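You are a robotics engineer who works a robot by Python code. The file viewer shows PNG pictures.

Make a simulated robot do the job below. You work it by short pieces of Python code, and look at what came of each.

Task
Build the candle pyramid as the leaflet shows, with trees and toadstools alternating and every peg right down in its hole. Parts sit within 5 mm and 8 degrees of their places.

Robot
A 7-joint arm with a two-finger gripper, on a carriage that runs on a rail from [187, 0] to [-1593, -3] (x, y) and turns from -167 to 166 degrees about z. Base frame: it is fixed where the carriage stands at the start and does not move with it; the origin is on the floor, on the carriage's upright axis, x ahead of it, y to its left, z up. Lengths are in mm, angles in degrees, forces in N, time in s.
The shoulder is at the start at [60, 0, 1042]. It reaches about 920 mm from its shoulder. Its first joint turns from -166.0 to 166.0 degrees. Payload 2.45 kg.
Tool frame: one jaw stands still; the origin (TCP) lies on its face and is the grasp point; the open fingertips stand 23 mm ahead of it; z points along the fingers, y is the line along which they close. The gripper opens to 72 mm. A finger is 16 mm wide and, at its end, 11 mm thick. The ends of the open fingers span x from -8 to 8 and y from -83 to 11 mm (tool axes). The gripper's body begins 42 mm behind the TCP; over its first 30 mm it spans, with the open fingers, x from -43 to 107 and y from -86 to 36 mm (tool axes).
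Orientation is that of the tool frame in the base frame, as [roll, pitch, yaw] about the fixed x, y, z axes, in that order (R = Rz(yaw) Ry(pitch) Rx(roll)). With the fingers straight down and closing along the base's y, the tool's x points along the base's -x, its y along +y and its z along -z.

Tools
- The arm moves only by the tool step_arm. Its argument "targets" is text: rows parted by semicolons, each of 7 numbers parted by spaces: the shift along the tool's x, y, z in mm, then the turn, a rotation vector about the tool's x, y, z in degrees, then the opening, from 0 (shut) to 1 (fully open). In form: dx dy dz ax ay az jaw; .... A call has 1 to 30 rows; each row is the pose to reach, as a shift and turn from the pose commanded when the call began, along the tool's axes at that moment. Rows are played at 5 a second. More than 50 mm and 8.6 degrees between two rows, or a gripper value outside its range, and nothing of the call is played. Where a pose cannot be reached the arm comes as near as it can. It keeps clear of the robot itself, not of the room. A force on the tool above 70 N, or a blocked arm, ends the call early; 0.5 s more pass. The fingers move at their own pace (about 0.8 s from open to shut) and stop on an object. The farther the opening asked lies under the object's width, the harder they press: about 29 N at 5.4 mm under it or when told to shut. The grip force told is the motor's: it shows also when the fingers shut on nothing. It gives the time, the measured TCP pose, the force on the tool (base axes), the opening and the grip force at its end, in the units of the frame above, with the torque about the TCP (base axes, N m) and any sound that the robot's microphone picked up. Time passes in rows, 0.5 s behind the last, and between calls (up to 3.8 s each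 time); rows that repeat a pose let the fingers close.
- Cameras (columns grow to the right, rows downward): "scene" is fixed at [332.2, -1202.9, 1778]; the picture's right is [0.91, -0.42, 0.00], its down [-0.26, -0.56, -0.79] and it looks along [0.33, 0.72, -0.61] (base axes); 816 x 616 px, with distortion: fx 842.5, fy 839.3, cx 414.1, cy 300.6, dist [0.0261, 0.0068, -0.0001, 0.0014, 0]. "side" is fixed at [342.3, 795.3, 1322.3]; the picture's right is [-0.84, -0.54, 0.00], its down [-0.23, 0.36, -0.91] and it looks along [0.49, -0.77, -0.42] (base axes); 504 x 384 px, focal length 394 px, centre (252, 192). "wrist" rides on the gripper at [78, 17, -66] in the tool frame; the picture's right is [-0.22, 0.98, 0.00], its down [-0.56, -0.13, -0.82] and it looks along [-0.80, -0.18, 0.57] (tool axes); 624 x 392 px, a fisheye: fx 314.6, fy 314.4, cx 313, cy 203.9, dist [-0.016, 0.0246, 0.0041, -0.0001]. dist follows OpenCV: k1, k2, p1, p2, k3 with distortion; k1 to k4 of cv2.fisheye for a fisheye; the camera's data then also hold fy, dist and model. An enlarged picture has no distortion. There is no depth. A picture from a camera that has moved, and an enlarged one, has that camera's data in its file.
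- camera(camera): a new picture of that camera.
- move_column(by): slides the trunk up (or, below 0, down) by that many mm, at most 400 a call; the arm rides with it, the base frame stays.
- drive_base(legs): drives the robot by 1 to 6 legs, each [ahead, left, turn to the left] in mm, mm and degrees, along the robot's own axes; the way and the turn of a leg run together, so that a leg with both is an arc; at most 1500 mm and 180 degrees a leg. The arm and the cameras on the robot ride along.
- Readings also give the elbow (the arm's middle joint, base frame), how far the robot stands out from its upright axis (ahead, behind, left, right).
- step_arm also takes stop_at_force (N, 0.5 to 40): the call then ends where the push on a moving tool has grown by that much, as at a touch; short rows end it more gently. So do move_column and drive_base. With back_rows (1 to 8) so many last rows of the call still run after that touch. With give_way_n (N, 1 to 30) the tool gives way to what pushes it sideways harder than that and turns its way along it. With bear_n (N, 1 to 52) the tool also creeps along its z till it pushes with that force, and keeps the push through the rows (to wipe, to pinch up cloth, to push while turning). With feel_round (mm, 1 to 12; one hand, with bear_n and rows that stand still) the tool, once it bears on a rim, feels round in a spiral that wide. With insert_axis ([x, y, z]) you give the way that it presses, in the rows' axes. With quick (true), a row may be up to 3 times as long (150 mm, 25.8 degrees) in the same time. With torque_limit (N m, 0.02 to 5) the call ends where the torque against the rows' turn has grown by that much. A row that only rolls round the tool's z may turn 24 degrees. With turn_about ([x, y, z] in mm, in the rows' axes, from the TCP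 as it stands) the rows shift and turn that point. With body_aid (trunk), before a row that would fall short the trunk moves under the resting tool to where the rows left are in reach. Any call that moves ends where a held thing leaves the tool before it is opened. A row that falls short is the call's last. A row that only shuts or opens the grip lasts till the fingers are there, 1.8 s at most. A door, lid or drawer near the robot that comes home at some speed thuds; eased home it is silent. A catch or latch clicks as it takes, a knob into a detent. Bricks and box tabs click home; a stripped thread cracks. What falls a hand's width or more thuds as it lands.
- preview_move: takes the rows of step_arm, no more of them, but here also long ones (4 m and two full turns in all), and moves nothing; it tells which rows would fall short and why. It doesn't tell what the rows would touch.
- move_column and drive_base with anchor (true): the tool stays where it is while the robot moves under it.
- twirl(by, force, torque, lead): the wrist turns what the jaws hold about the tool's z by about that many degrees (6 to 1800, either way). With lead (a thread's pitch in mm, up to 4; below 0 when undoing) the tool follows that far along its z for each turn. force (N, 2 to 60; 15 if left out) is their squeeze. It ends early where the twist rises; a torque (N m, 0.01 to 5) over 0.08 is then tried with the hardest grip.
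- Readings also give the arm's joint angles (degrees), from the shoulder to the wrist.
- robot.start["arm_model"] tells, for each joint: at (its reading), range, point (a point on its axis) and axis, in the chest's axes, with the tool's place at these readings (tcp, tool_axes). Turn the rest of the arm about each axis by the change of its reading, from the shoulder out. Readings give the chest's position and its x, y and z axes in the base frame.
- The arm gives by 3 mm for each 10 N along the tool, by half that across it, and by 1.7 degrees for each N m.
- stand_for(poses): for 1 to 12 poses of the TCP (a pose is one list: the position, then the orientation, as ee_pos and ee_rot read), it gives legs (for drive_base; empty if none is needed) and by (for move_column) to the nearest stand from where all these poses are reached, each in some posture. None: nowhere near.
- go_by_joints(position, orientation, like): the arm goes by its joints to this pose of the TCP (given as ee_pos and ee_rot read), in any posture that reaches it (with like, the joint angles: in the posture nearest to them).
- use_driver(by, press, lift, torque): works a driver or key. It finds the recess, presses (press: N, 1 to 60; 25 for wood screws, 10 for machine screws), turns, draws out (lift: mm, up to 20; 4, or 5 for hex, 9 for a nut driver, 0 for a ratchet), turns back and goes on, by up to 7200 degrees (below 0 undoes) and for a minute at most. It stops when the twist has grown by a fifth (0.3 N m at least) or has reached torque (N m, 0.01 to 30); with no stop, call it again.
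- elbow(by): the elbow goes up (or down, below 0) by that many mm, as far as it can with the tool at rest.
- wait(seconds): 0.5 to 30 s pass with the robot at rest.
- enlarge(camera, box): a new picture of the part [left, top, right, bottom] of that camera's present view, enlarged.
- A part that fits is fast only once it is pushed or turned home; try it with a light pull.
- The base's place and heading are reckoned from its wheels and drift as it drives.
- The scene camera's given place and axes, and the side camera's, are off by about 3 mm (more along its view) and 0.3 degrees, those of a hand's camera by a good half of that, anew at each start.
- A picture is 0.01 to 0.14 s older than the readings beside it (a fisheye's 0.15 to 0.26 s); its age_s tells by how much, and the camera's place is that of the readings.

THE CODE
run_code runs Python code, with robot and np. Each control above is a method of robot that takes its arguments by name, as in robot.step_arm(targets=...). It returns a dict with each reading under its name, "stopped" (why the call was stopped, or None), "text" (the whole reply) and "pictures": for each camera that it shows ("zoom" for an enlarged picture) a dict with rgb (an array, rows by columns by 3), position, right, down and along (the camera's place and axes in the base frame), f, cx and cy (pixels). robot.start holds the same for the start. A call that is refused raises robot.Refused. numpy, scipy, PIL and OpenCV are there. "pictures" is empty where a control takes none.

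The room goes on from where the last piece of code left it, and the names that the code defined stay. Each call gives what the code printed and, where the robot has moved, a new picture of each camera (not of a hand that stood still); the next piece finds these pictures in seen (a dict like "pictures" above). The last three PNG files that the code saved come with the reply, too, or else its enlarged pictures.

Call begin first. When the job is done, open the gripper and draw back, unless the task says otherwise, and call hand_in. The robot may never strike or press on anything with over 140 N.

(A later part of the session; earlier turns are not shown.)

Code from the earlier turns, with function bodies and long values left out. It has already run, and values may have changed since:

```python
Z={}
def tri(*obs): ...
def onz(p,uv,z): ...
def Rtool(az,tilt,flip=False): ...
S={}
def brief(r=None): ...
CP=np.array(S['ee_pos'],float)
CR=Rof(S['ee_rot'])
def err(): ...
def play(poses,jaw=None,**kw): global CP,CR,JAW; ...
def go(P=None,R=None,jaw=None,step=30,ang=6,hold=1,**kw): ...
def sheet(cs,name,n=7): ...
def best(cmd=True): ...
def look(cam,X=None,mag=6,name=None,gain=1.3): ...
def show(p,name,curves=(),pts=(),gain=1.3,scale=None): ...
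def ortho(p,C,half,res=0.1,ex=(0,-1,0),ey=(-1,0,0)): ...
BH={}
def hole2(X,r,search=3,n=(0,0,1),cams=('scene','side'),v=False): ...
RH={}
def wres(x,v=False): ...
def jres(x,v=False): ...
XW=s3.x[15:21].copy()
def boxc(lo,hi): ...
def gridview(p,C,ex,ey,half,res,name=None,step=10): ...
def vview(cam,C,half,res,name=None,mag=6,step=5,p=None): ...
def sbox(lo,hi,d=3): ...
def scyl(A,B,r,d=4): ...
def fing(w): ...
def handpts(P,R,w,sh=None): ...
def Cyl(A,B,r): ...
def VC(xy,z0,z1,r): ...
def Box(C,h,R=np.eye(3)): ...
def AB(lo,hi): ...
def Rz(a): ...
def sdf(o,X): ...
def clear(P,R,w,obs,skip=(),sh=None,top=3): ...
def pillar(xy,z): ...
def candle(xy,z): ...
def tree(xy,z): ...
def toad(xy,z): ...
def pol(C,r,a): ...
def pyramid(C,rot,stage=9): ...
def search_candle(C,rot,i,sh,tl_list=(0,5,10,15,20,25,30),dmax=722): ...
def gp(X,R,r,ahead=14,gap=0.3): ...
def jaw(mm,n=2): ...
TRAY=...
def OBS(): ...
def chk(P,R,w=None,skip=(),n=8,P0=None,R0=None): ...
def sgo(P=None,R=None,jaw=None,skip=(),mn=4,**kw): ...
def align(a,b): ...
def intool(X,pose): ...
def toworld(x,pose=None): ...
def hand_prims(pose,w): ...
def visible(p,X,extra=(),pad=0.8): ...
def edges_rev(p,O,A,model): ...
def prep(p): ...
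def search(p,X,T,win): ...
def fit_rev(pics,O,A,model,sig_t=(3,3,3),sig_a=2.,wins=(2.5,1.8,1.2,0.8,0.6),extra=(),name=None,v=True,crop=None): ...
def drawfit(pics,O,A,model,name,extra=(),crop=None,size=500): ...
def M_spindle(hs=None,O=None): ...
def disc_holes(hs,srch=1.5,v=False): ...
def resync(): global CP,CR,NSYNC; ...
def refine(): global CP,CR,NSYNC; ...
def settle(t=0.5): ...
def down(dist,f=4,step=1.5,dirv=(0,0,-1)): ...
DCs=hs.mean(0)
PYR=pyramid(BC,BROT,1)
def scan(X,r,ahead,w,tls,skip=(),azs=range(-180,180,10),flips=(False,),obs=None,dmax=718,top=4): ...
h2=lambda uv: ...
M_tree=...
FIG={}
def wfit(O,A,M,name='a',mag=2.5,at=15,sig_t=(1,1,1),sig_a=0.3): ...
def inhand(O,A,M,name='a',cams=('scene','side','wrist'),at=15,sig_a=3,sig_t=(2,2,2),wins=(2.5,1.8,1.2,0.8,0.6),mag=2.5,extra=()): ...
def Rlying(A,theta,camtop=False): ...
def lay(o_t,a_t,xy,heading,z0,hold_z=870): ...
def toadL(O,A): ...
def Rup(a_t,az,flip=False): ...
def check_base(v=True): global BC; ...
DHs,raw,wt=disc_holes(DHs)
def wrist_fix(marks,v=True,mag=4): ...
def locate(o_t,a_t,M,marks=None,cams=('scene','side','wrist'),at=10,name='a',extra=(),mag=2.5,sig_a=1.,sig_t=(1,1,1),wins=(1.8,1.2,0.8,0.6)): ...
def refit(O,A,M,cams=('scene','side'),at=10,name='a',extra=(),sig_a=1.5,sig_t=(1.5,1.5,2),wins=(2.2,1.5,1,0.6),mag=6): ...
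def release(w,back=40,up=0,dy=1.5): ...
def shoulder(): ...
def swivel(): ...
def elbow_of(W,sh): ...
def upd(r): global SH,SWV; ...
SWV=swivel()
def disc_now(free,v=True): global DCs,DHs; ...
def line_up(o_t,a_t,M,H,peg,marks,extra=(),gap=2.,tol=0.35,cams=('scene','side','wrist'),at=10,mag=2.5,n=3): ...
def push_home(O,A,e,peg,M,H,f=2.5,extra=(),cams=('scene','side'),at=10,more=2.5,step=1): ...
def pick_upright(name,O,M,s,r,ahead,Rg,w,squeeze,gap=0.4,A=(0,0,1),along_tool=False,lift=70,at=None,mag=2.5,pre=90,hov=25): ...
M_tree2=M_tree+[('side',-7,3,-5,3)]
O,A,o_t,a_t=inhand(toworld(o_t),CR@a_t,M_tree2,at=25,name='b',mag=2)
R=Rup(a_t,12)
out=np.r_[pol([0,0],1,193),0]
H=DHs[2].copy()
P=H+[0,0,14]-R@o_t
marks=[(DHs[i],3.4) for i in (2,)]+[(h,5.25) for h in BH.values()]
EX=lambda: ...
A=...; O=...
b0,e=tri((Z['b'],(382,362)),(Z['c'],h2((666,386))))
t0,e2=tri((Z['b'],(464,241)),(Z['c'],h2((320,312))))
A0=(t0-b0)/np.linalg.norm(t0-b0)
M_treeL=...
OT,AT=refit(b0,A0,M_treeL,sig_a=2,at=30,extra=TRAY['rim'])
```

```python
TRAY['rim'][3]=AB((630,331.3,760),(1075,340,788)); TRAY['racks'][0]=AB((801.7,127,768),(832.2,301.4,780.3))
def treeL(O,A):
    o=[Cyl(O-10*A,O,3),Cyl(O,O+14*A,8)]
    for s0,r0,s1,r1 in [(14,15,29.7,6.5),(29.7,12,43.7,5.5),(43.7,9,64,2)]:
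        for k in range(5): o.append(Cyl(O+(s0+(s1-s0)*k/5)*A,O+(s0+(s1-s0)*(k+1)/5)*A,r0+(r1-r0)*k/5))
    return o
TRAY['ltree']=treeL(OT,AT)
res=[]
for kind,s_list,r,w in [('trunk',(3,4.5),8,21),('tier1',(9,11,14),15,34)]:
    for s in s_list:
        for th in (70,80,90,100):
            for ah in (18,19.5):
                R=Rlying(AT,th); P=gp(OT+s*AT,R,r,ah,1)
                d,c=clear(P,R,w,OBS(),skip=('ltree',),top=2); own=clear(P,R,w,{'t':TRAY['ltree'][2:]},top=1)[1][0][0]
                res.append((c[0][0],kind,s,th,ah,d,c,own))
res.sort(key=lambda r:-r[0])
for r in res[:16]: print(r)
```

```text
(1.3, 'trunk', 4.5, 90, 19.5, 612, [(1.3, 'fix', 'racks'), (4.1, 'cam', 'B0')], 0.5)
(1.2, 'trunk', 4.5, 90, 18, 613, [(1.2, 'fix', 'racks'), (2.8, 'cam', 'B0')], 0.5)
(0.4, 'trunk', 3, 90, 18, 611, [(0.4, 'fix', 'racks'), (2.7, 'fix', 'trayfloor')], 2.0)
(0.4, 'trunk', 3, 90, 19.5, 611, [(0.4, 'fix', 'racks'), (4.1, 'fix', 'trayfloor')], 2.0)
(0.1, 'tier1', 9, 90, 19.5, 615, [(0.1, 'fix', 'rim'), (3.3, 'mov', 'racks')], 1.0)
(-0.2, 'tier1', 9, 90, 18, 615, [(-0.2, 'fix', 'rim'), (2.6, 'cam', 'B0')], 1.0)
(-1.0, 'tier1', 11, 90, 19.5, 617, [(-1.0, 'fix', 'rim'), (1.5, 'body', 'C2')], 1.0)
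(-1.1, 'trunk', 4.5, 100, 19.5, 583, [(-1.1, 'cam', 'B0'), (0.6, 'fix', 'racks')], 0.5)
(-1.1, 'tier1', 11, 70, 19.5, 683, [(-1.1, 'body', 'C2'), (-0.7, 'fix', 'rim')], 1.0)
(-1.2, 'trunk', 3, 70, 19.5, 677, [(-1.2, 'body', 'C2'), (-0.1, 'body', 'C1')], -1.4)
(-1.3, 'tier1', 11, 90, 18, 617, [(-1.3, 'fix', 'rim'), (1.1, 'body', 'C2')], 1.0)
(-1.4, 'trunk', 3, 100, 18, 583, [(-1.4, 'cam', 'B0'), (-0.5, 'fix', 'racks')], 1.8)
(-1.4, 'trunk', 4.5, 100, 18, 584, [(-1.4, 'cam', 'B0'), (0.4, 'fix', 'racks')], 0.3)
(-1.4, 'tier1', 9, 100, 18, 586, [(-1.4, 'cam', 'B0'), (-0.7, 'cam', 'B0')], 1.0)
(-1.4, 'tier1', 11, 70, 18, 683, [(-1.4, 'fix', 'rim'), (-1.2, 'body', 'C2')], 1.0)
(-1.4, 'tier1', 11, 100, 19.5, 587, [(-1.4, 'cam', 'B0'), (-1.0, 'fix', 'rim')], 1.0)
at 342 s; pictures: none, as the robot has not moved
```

```python
for th in (82,85,88,91):
    for s in (3.5,4.2):
        R=Rlying(AT,th); P=gp(OT+s*AT,R,8,18.5,0.7); print(th,s,clear(P,R,21,OBS(),skip=('ltree',),top=4),clear(P,R,21,{'t':TRAY['ltree'][2:]},top=1)[1])
Rg=Rlying(AT,89); Pg=gp(OT+3.9*AT,Rg,8,18.5,0.7)
sgo((800,200,1000),Rtool(20,15),jaw=21/72); sgo(Pg-90*Rg[:,2]+[0,0,20],Rg); settle(); sgo(Pg-22*Rg[:,2],mn=1,step=12); settle()
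O,A,p=wfit(OT,AT,M_treeL,at=10); print('in tool',intool(O+3.9*A,p['pose']),'want',[0,-8.7,40.5])
d=wrist_fix([(h,3.4) for h in RH.values()]+[(np.r_[FIG['tree0'][:2],780.2],3.4)])
look('side',OT,6,'b'); show(Z['b'],'b',scale=2)
```

```text
82 3.5 (637, [(-0.7, 'body', 'C2'), (0.7, 'fix', 'racks'), (4.3, 'fix', 'trayfloor'), (4.3, 'mov', 'trayfloor')]) [(-0.0, 'fix', 't')]
82 4.2 (638, [(-1.3, 'body', 'C2'), (1.2, 'fix', 'racks'), (4.6, 'fix', 'trayfloor'), (4.6, 'mov', 'trayfloor')]) [(-0.7, 'fix', 't')]
85 3.5 (627, [(0.7, 'fix', 'racks'), (2.7, 'body', 'C2'), (4.0, 'fix', 'trayfloor'), (4.0, 'mov', 'trayfloor')]) [(0.5, 'fix', 't')]
85 4.2 (628, [(1.1, 'fix', 'racks'), (2.0, 'body', 'C2'), (4.2, 'fix', 'trayfloor'), (4.2, 'mov', 'trayfloor')]) [(-0.2, 'fix', 't')]
88 3.5 (618, [(0.4, 'fix', 'racks'), (3.6, 'fix', 'trayfloor'), (3.6, 'mov', 'trayfloor'), (6.0, 'body', 'C2')]) [(1.1, 'fix', 't')]
88 4.2 (619, [(0.8, 'fix', 'racks'), (3.8, 'fix', 'trayfloor'), (3.8, 'mov', 'trayfloor'), (5.4, 'body', 'C2')]) [(0.4, 'fix', 't')]
91 3.5 (609, [(0.3, 'fix', 'racks'), (1.7, 'cam', 'B0'), (3.2, 'fix', 'trayfloor'), (3.2, 'mov', 'trayfloor')]) [(1.6, 'fix', 't')]
91 4.2 (609, [(0.7, 'fix', 'racks'), (1.8, 'cam', 'B0'), (3.5, 'fix', 'trayfloor'), (3.5, 'mov', 'trayfloor')]) [(0.9, 'fix', 't')]
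fit O [841.99 298.39 776.63] tilt [43.07 33.01] d [ 0.22 -0.21 -0.59] sd [0.63 0.28 0.4  0.22 0.28] n [101] med 0.09
in tool [ 0.92 -8.48 40.78] want [0, -8.7, 40.5]
hand shift [ 0.56  0.45 -0.07] marks 2 res [-0.03 -0.01  0.04  0.01]
at 350 s; pictures: scene, wrist, side, a.png, b.png
```

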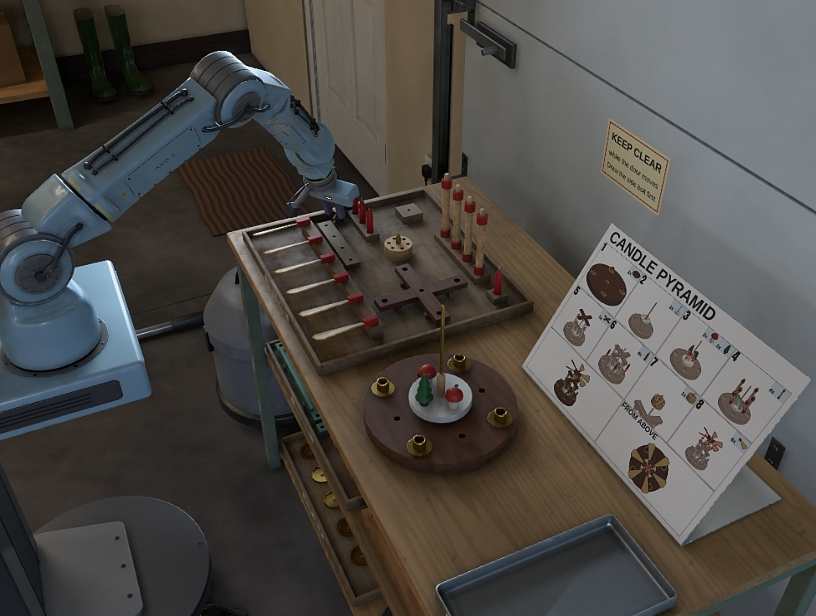

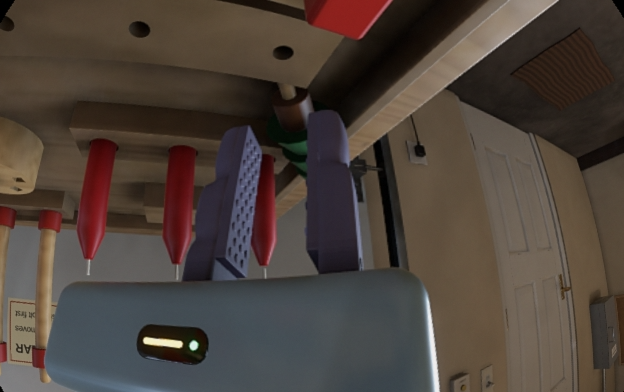

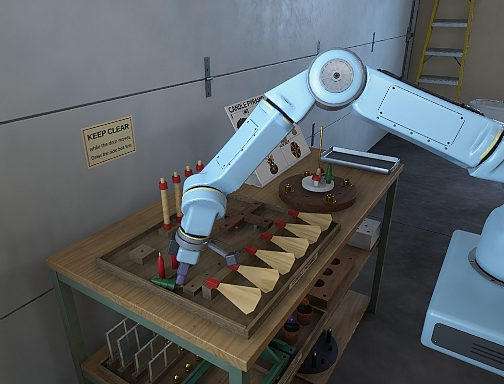

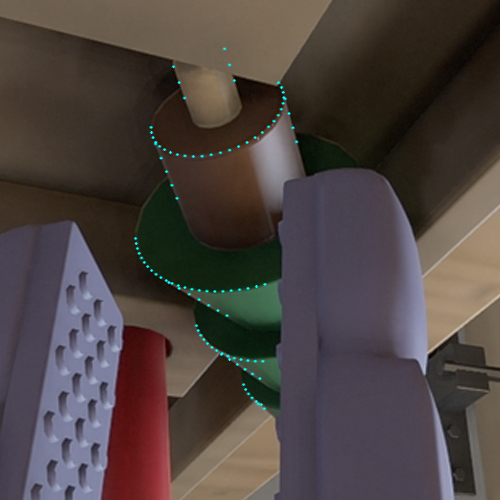

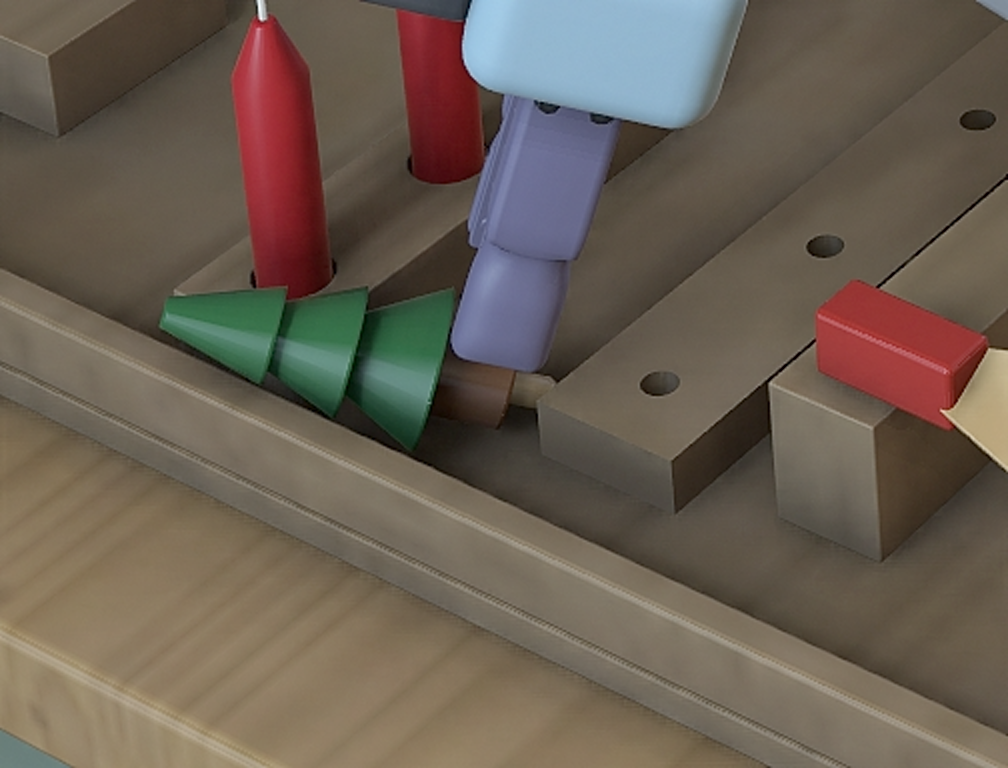

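```python
go(CP+0.7*CR[:,0]+0.4*CR[:,1]); r=down(21.7,4,step=1.5,dirv=CR[:,2]); settle()
O,A=refit(OT,AT,M_treeL,sig_a=2,at=30,extra=TRAY['rim'],cams=('scene','side'),name='b'); print('in tool',intool(O+3.9*A,best()))
if not r['stopped']:
    jaw(11,3); brief()
    O,A=refit(O,A,M_treeL,sig_a=2,at=30,extra=TRAY['rim'],cams=('scene','side'),name='b'); pose0=best(); o_t=intool(O,pose0); a_t=pose0[1].T@A; print(o_t,a_t)
```

```text
went 21.49 F [-0.4, -0.1, 0.1] stop None
fit O [841.53 298.61 777.15] tilt [42.45 33.38] d [-0.24  0.02 -0.08] sd [0.17 0.21 0.19 0.5  0.75] n [33, 136] med 0.21
in tool [-0.3  -8.28 19.12]
t 355.8 pos [834.4 303.4 797. ] rot [ 179.6   18.  -142.9] F [ 0.5  0.4 -0.6] M [0.03 0.02 0.  ] w 14.4 g 19.0 stop None
fit O [840.98 299.84 777.4 ] tilt [42.29 32.62] d [-0.55  1.23  0.25] sd [0.18 0.21 0.21 0.49 0.77] n [18, 140] med 0.13
[ 3.37 -7.32 19.12] [-1.    0.01 -0.06]
at 356 s; pictures: scene, wrist, side, b.png
```

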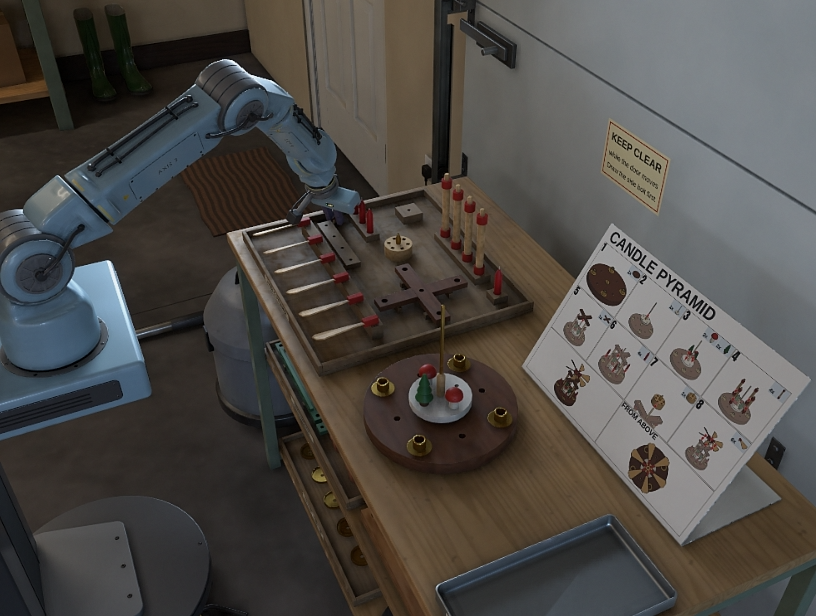

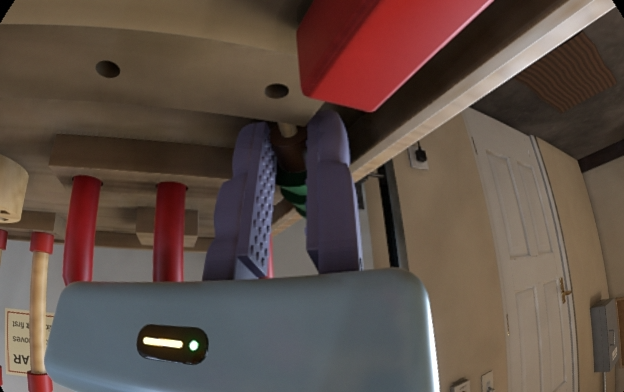

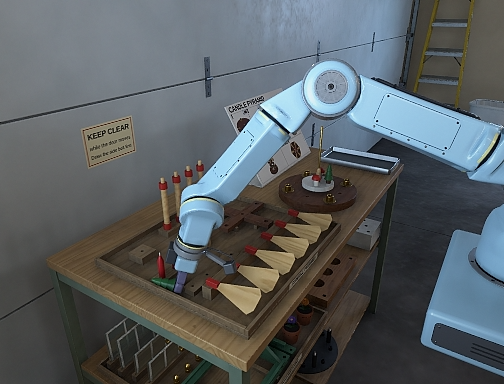

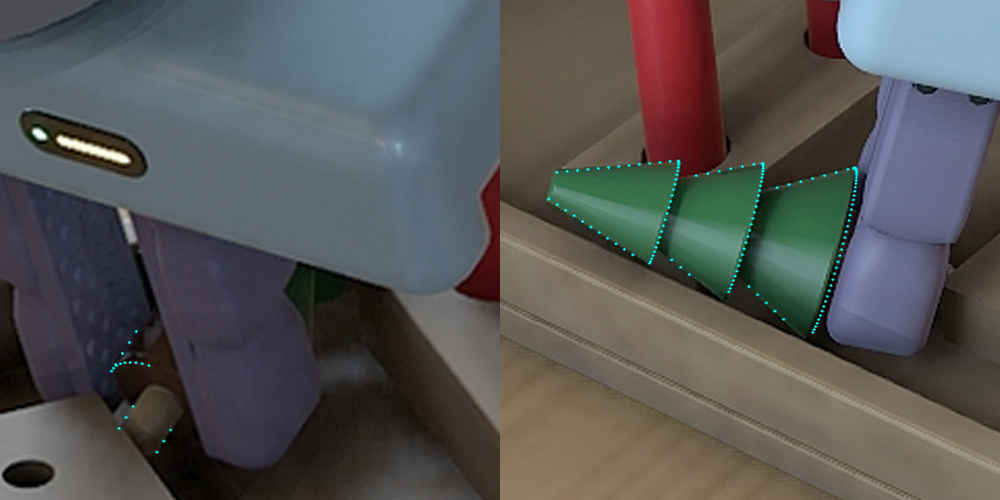

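```python
del TRAY['ltree']
down(14,5,step=2,dirv=(0.05,0,1)); go(CP+[-8,4,30],step=8); go(CP+[-20,0,60],step=15); settle(); brief()
O,A,o_t,a_t=inhand(toworld(o_t),CR@a_t,M_treeL,at=25,name='b',cams=('scene','side')); print(o_t,a_t)
el=np.radians(-11.4); Aw=np.array([0,np.cos(el),np.sin(el)]); A=CR@a_t
R=Rz(90-np.degrees(np.arctan2(A[1],A[0])))@CR; R=align(R@a_t,Aw)@R
P=np.array([835,40,785.5])-R@o_t; print(clear(P,R,24,OBS()))
sgo([P[0],P[1],CP[2]],R,ang=6); settle(); sgo(P+[0,0,4],mn=2,step=15); settle(); down(6,2,step=1)
O1,A1=toworld(o_t),CR@a_t
jaw(22,3); go(CP+1.5*CR[:,1]); go(CP-40*CR[:,2],step=10); sgo(CP+[-60,-40,110]); settle()
OT,AT=refit(O1,A1,M_treeL,sig_a=4,at=30,sig_t=(3,3,1)); print(OT,AT,np.degrees(np.arctan2(AT[1],AT[0])),np.degrees(np.arcsin(AT[2])))
```

```text
went 14.34 F [0.0, 0.5, -0.3] stop None
t 361.7 pos [807.9 309.6 900.3] rot [ 179.7   17.9 -142.9] F [ 0.8 -0.4 -0.3] M [0.   0.   0.02] w 14.4 g 18.7 stop None
fit O [814.29 303.81 881.  ] tilt [43.16 31.98] d [ 0.17 -0.91  0.29] sd [0.13 0.16 0.16 0.43 0.47] n [24, 159] med 0.19
[ 3.67 -8.14 18.71] [-1.   -0.01 -0.04]
(595, [(10.2, 'mov', 'trayfloor'), (10.5, 'fix', 'trayfloor'), (15.2, 'mov', 'table')])
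  >> stopped in row 6: the force on the tool changed by as much as was asked; the commanded pose now lies on the row's line, as far along as the tool got
went 4.13 F [0.9, -0.3, 0.1] stop stopped in row 6: the force on the tool changed by as much as was asked; the commanded pose now lies on the row's line, as far along as the tool got
fit O [836.15  39.41 785.2 ] tilt [-1.46 56.17] d [ 0.32 -0.97 -0.33] sd [0.09 0.07 0.1  0.14 0.23] n [205, 205] med 0.16
[836.15  39.41 785.2 ] [-0.03  0.98 -0.2 ] 91.48514075433106 -11.27732588256876
at 375 s; pictures: scene, wrist, side, b.png, a.png
```

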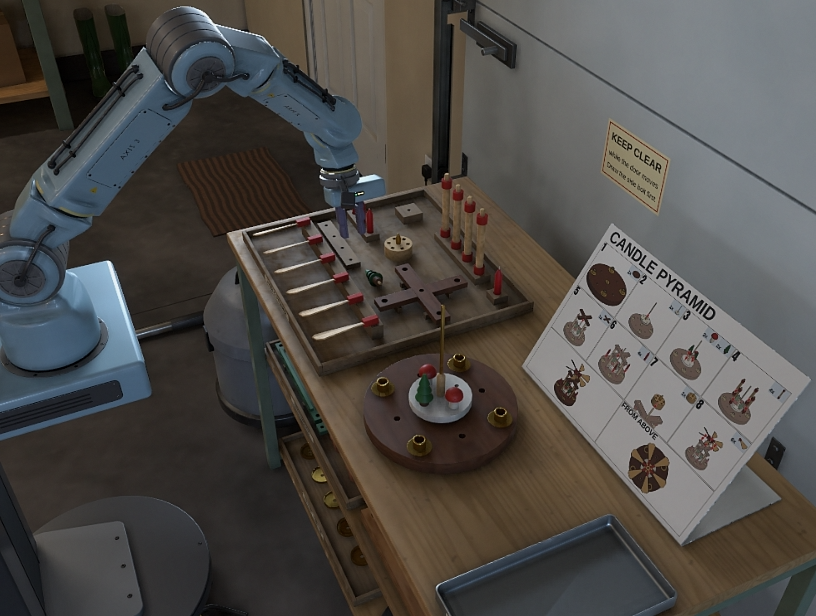

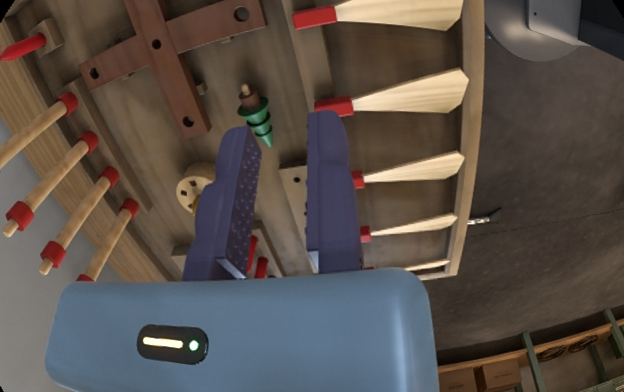

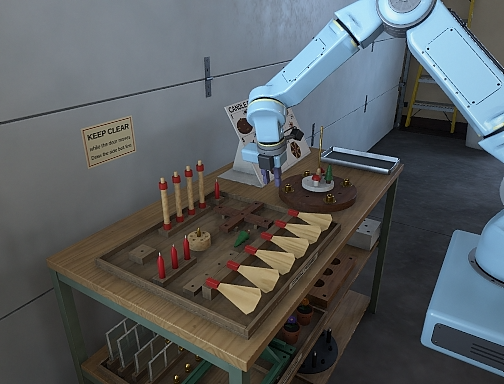

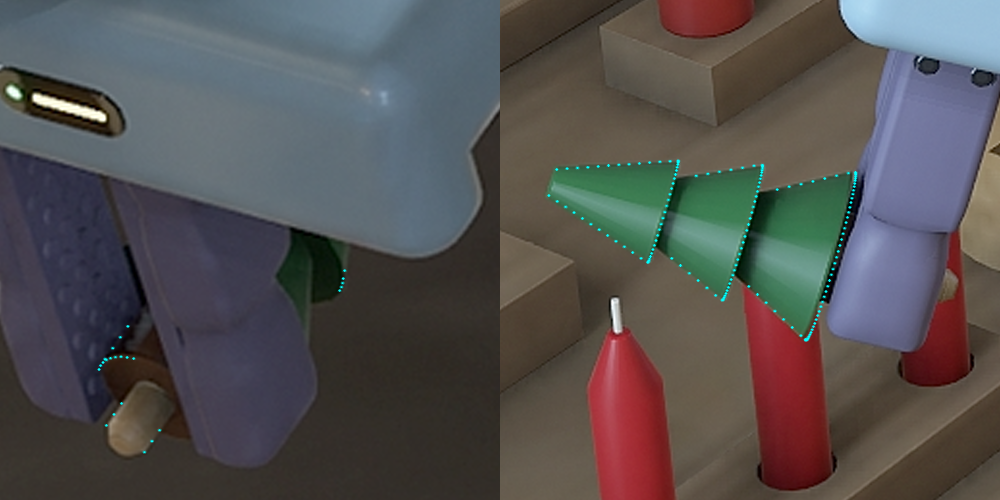

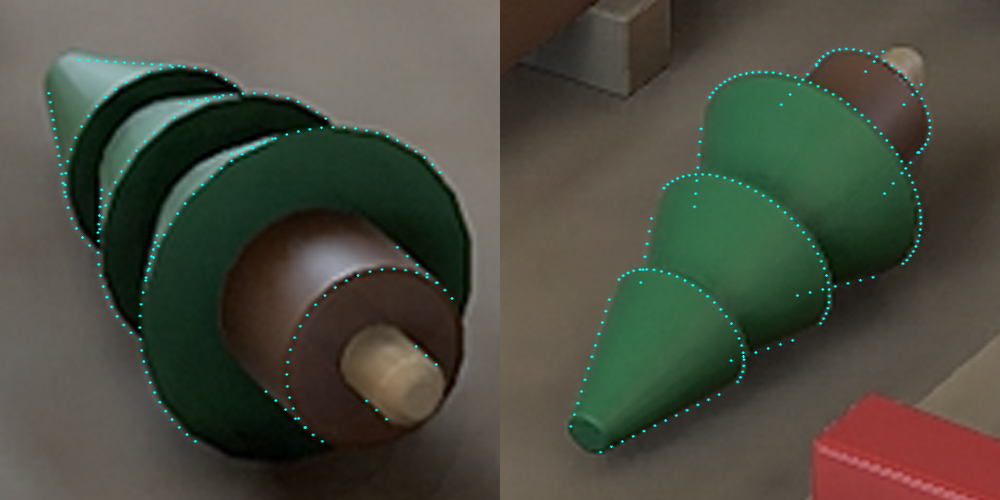

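```python
TRAY['ltree']=treeL(OT,AT)
def rod_top(guess,name='a'):
    ims=[];obs=[]
    for c in ('scene','side'):
        p=look(c,guess,6); d=guess-p['position']; d[2]=0; d/=np.linalg.norm(d); ex=np.array([d[1],-d[0],0])
        im=ortho(p,guess,12,0.05,ex,(0,0,-1)); ims.append(gridview(p,guess,ex,(0,0,-1),12,0.05,None,2))
    sheet(ims,name,2)
sgo((700,-150,1080),Rtool(-60,0),jaw=22/72); settle(); check_base()
rod_top(np.r_[DCs[:2],995.])
```

```text
base shift [0.02 0.18] 3
at 382 s; pictures: scene, wrist, side, a.png
```

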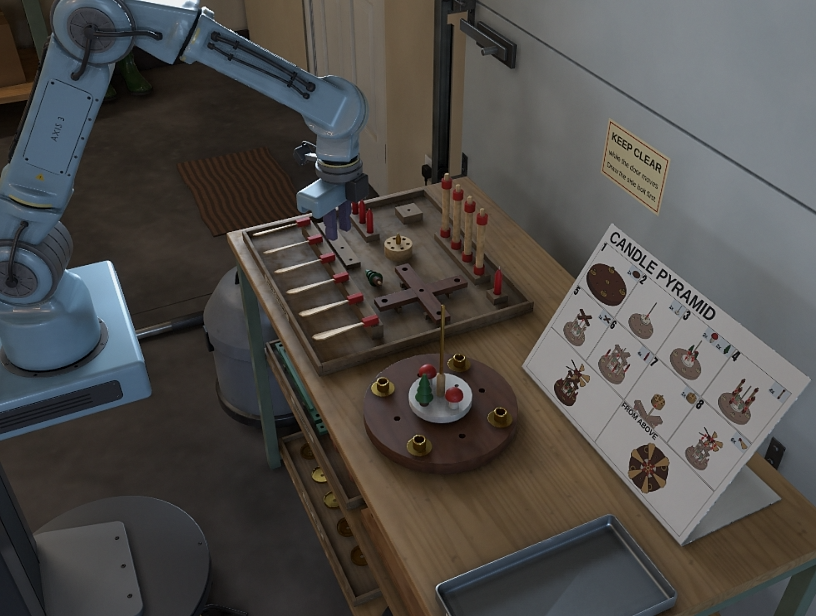

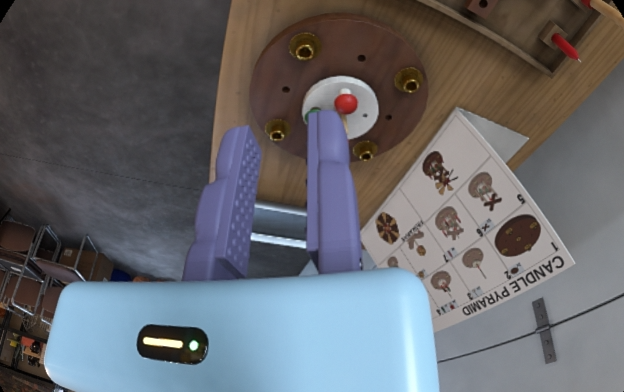

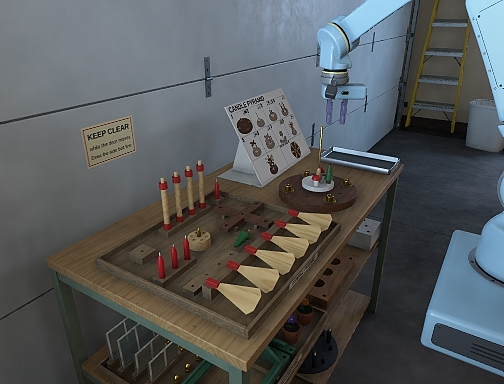

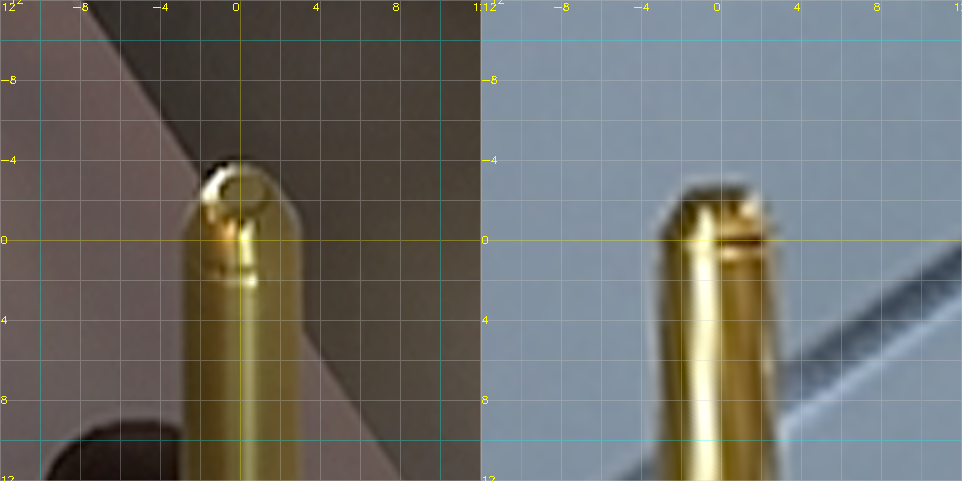

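```python
def turn_about_axis(C,deg,step=8,f=10):
    P0,R0=CP.copy(),CR.copy(); C=np.array([C[0],C[1],P0[2]]); n=int(np.ceil(abs(deg)/step))+2
    v=np.minimum(np.minimum(np.arange(1,n+1),np.arange(n,0,-1))/3,1); s=np.cumsum(v)/v.sum()*deg
    ps=[(C+Rz(a)@(P0-C),Rz(a)@R0) for a in s]; ps.append(ps[-1])
    while ps:
        r=play(ps[:30],stop_at_force=f); ps=ps[30:]
        if r['stopped']: break
    return r
Xr=np.r_[DCs[:2],990.]; Rg=Rtool(-98,0); Pg=gp(Xr,Rg,3,12,0)
sgo(Pg+4*Rg[:,1]+[0,0,50],Rg,jaw=16/72); settle(); sgo(Pg+3*Rg[:,1],mn=2,step=10); settle()
d=wrist_fix([(h,5.25) for h in BH.values()]); ct=intool(Xr-d,best()); print(ct)
go(CP+(ct[1]+3.2)*CR[:,1]+ct[0]*CR[:,0]); settle(); jaw(3.5,3); brief()
C=toworld([0,-2.8,0],(CP,CR)); r=turn_about_axis(C,137); settle(); brief(); print(S['joint angles'])
jaw(16,3); go(CP+2*CR[:,1]); go(CP+[0,0,50],step=12); sgo((660,-250,1070),Rtool(0,10)); settle()
look('scene',DCs+[0,0,20],6,'a')
```

```text
hand shift [ 0.35 -0.62 -0.1 ] marks 2 res [ 0.    0.08  0.02 -0.07]
[ 0.72 -6.65 12.01]
t 389.0 pos [ 796.4 -318.2 1001.2] rot [-180.     0.    81.9] F [-0.5 -0.1  0. ] M [0.01 0.02 0.01] w 5.9 g 28.0 stop None
t 393.9 pos [ 792.4 -316.9 1002. ] rot [ 179.8   -0.1 -141.1] F [ 0.7 -0.4  0.2] M [0.   0.01 0.01] w 5.7 g 28.2 stop None
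[42.0, 49.6, 23.9, 68.3, -41.8, 78.2, -78.7]
at 400 s; pictures: scene, wrist, side, a.png
```

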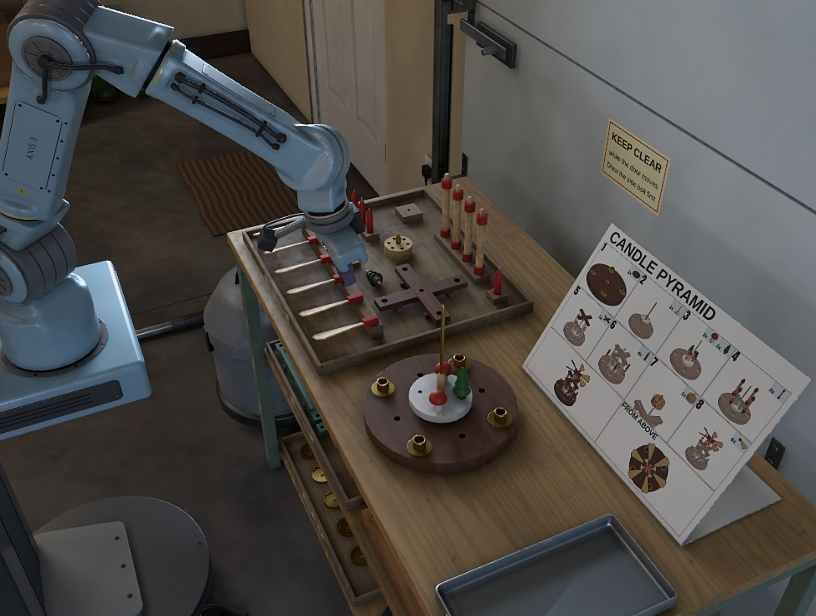

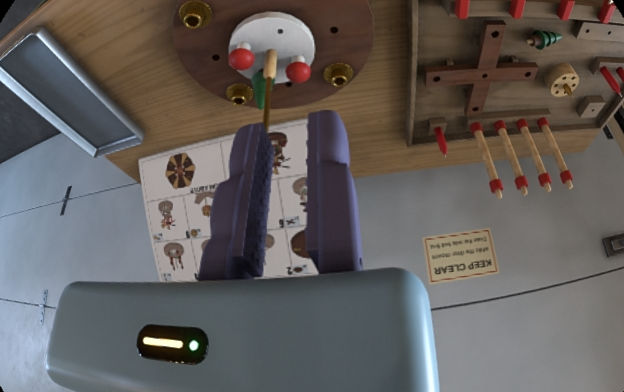

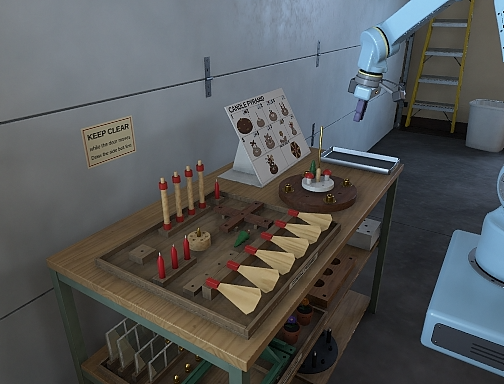

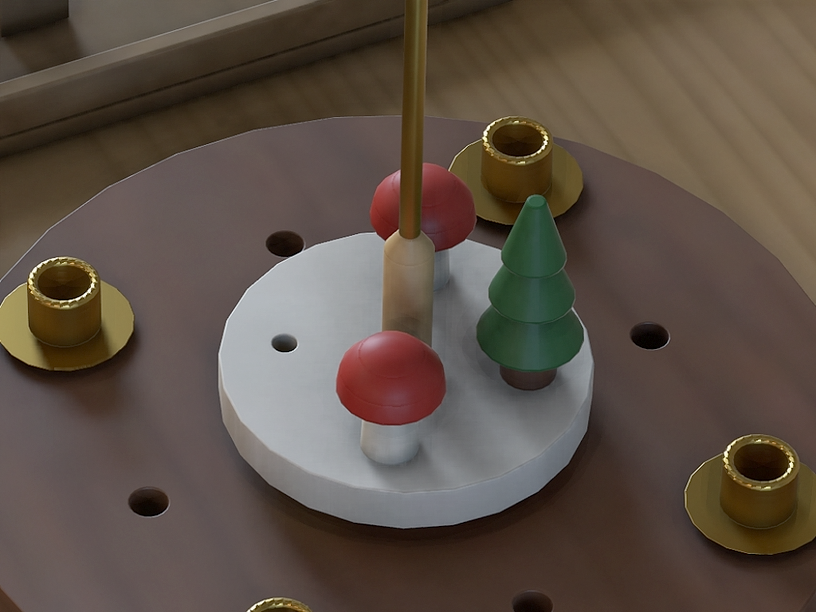

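```python
H=hole2(onz(Z['a'],(285,343),811.2),3.4,v=True); a0=np.degrees(np.arctan2(*(H-DCs)[1::-1])); print(H,a0,np.linalg.norm(H-DCs))
DHs=np.array([np.r_[pol(DCs,34,a0+90*i),811.2] for i in range(4)]); DHs[0]=H
PYR['figB']=toad(DHs[1],811.2); PYR['figC']=tree(DHs[2],811.2); PYR['figA']=toad(DHs[3],811.2); check_base()
for th in (42,45,48,51,55):
    R=Rlying(AT,th); print(th,'pick',clear(gp(OT+29.7*AT,R,12,17.5,1),R,34,OBS(),skip=('ltree',),top=4))
    R=Rtool(a0-180,th); print('   place',clear(gp(H+[0,0,29.7],R,12,17.5,0),R,31,OBS(),top=4))
```

```text
[ 765.42 -299.87  811.18] [0. 0.] [(np.float64(3.5), 1.09), (np.float64(3.3), 0.36)]
[ 765.42 -299.87  811.18] 144.74285699457295 33.65688106897943
base shift [0.04 0.2 ] 4
42 pick (643, [(-3.4, 'body', 'racks'), (-3.1, 'body', 'hub0'), (1.3, 'fix', 'trayfloor'), (1.3, 'mov', 'trayfloor')])
   place (473, [(8.9, 'mov', 'figB'), (10.9, 'fix', 'figA'), (12.9, 'mov', 'figB'), (14.9, 'fix', 'figA')])
45 pick (639, [(0.1, 'body', 'hub0'), (0.8, 'body', 'racks'), (1.3, 'fix', 'trayfloor'), (1.3, 'mov', 'trayfloor')])
   place (467, [(9.0, 'mov', 'figB'), (11.0, 'fix', 'figA'), (13.0, 'mov', 'figB'), (15.0, 'fix', 'figA')])
48 pick (635, [(1.3, 'fix', 'trayfloor'), (1.3, 'mov', 'trayfloor'), (3.3, 'body', 'hub0'), (5.0, 'body', 'racks')])
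   place (461, [(9.2, 'mov', 'figB'), (11.2, 'fix', 'figA'), (13.1, 'mov', 'figB'), (15.1, 'fix', 'figA')])
51 pick (631, [(1.3, 'fix', 'trayfloor'), (1.3, 'mov', 'trayfloor'), (6.3, 'fix', 'table'), (6.3, 'mov', 'table')])
   place (455, [(9.5, 'mov', 'figB'), (11.4, 'fix', 'figA'), (13.3, 'mov', 'figB'), (15.2, 'fix', 'figA')])
55 pick (625, [(1.4, 'fix', 'trayfloor'), (1.4, 'mov', 'trayfloor'), (6.4, 'fix', 'table'), (6.4, 'mov', 'table')])
   place (449, [(9.8, 'mov', 'figB'), (11.7, 'fix', 'figA'), (13.5, 'mov', 'figB'), (15.4, 'fix', 'figA')])
at 400 s; pictures: 721_zoom.png, 722_zoom.png, 723_zoom.png
```

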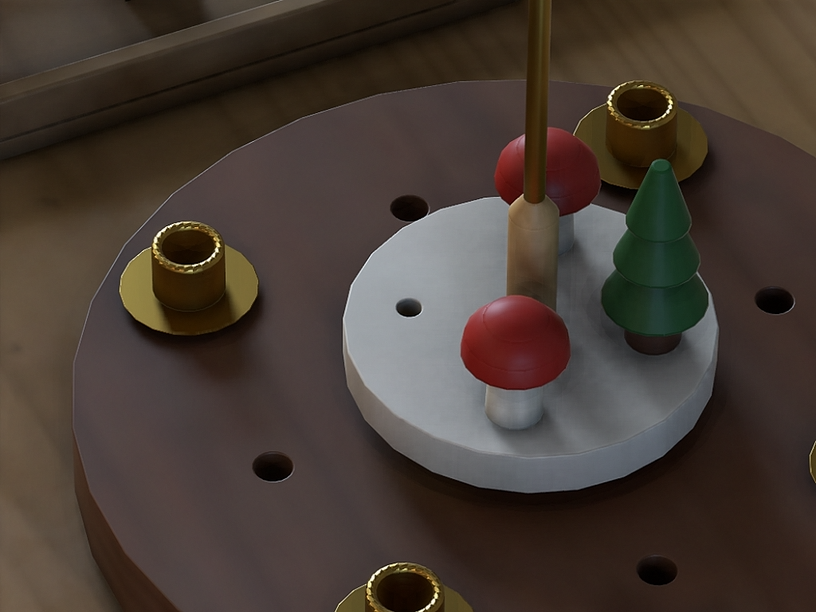

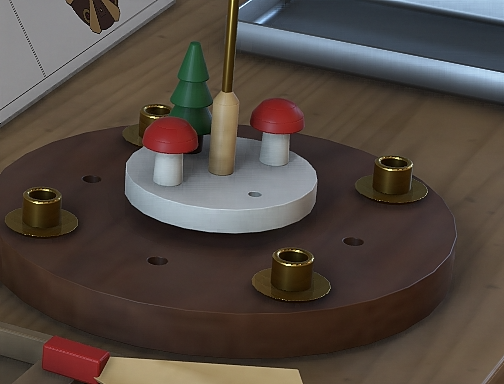

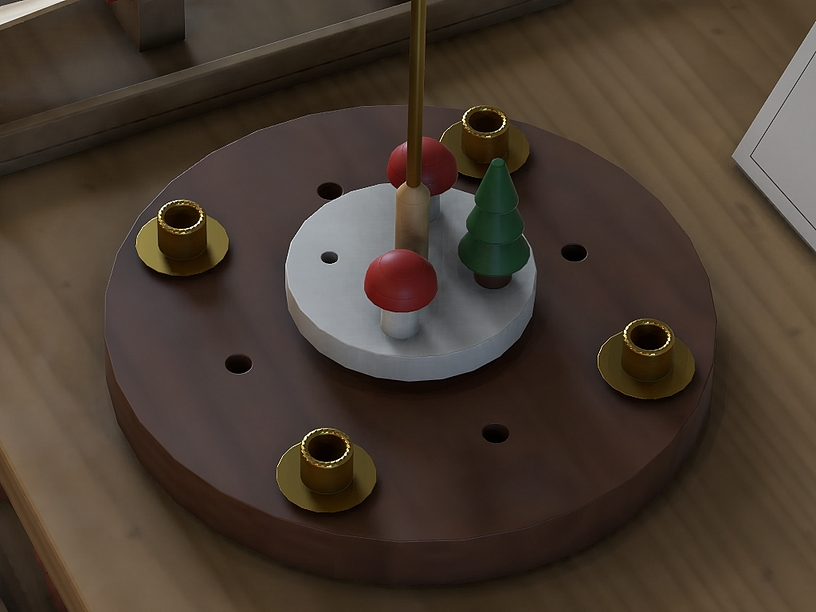

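```python
Rg=Rlying(AT,52); Pg=gp(OT+29.7*AT,Rg,12,17.8,0); y=Rg[:,1]
sgo((760,0,1000),Rtool(40,0),jaw=34/72); sgo(Pg+2*y+[0,10,100],Rg,ang=6); settle(); print(S['joint angles'],SWV); sgo(Pg+2.5*y+[0,8,18],mn=1); settle(); sgo(Pg+2*y,mn=0.9,skip=('ltree',),step=4,stop_at_force=5); settle(); brief()
O,A,p=wfit(OT,AT,M_tree,at=25,mag=2); ct=intool(O+29.7*A,p['pose']); print('in tool',ct)
```

```text
[-18.0, 59.4, 6.7, 77.5, -79.4, 90.6, -66.6] 6.474333732737687
t 410.7 pos [820.7  81.8 791.3] rot [179.7 -49.1 -88. ] F [0.2 0.5 0.1] M [-0.03  0.02  0.  ] w 34.1 g 0.1 stop None
fit O [836.78  40.05 784.34] tilt [-1.44 56.17] d [ 0.63  0.64 -0.86] sd [0.16 0.09 0.35 0.2  0.25] n [174] med 0.14
in tool [ -0.88 -14.81  18.18]
at 411 s; pictures: scene, wrist, side, a.png
```

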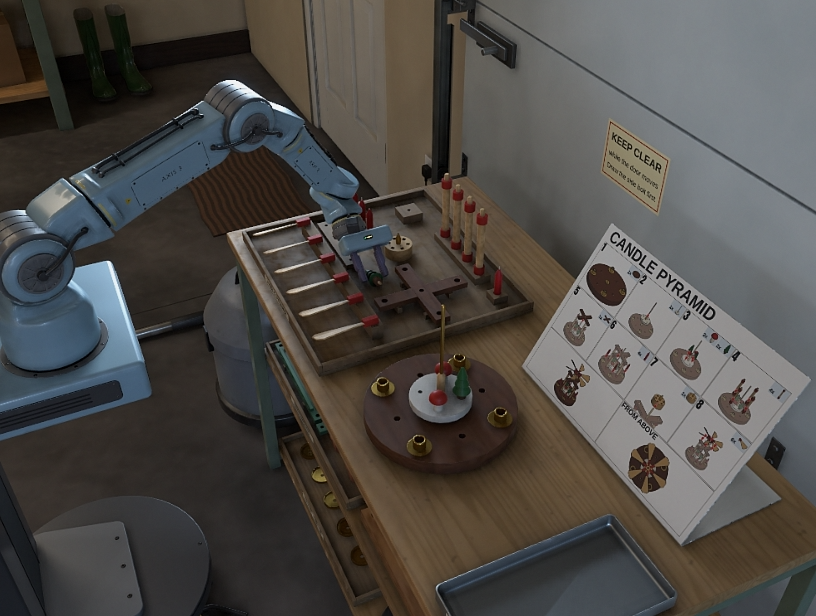

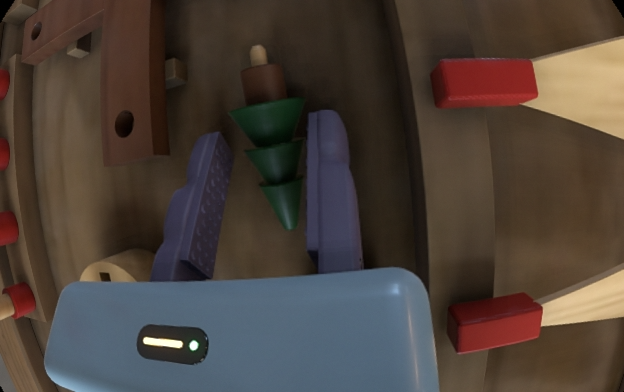

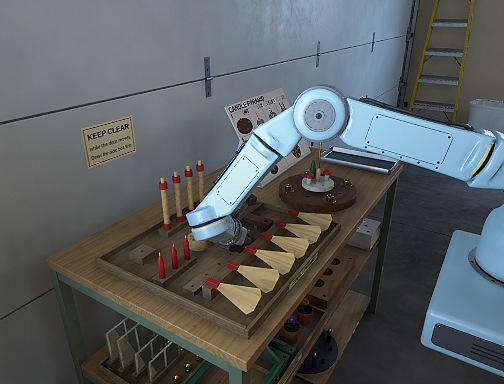

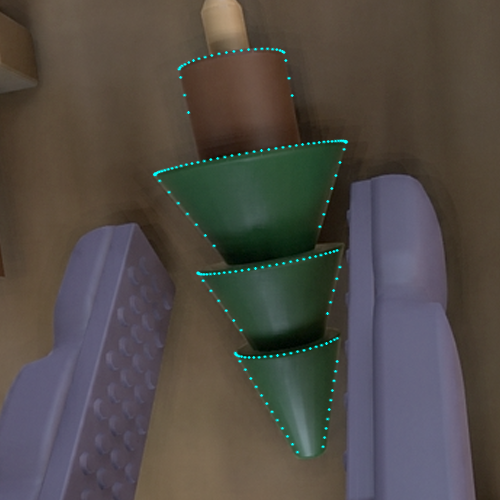

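```python
go(CP+(ct[1]+12.3)*CR[:,1]); settle(); jaw(19,3); brief()
assert S['grip_force']>5
del TRAY['ltree']; pose0=best(); o_t=intool(OT,pose0); a_t=pose0[1].T@AT
go(CP+[0,0,8],step=4); go(CP+[0,-10,90],step=15); settle(); brief()
O,A,o_t,a_t=inhand(toworld(o_t),CR@a_t,M_tree2,at=25,name='b',mag=2,cams=('scene','wrist')); print(o_t,a_t)
sgo((800,0,960),Rtool(60,0)); sgo((800,-60,960),Rup(a_t,25),ang=6); settle(); print(S['joint angles'],SWV)
O,A,o_t,a_t=inhand(toworld(o_t),CR@a_t,M_tree2,at=25,name='a',mag=2); print(o_t,a_t)
```

```text
t 412.9 pos [822.9  81.5 790.1] rot [179.7 -49.1 -88.1] F [0.  0.4 0. ] M [0.   0.01 0.02] w 22.3 g 18.6 stop None
t 416.7 pos [822.9  70.7 888.7] rot [179.7 -49.1 -88.1] F [ 0.   1.2 -0.7] M [-0.01  0.01  0.  ] w 22.3 g 18.0 stop None
fit O [835.97  29.61 883.5 ] tilt [-1.71 56.16] d [-0.35  0.7   0.43] sd [0.09 0.06 0.13 0.17 0.29] n [144, 148] med 0.14
[ 23.66 -11.5   35.09] [-0.79  0.   -0.61]
[50.7, 47.1, 47.9, 118.7, -16.4, -15.7, -25.1] 33.14073138243616
fit O [817.42 -64.99 919.63] tilt [-0.36  0.13] d [ 0.36 -0.06  0.03] sd [0.13 0.1  0.05 0.17 0.19] n [12, 133, 148] med 0.1
[ 23.45 -11.7   35.31] [-0.79  0.01 -0.62]
at 423 s; pictures: scene, wrist, side, b.png, a.png
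```

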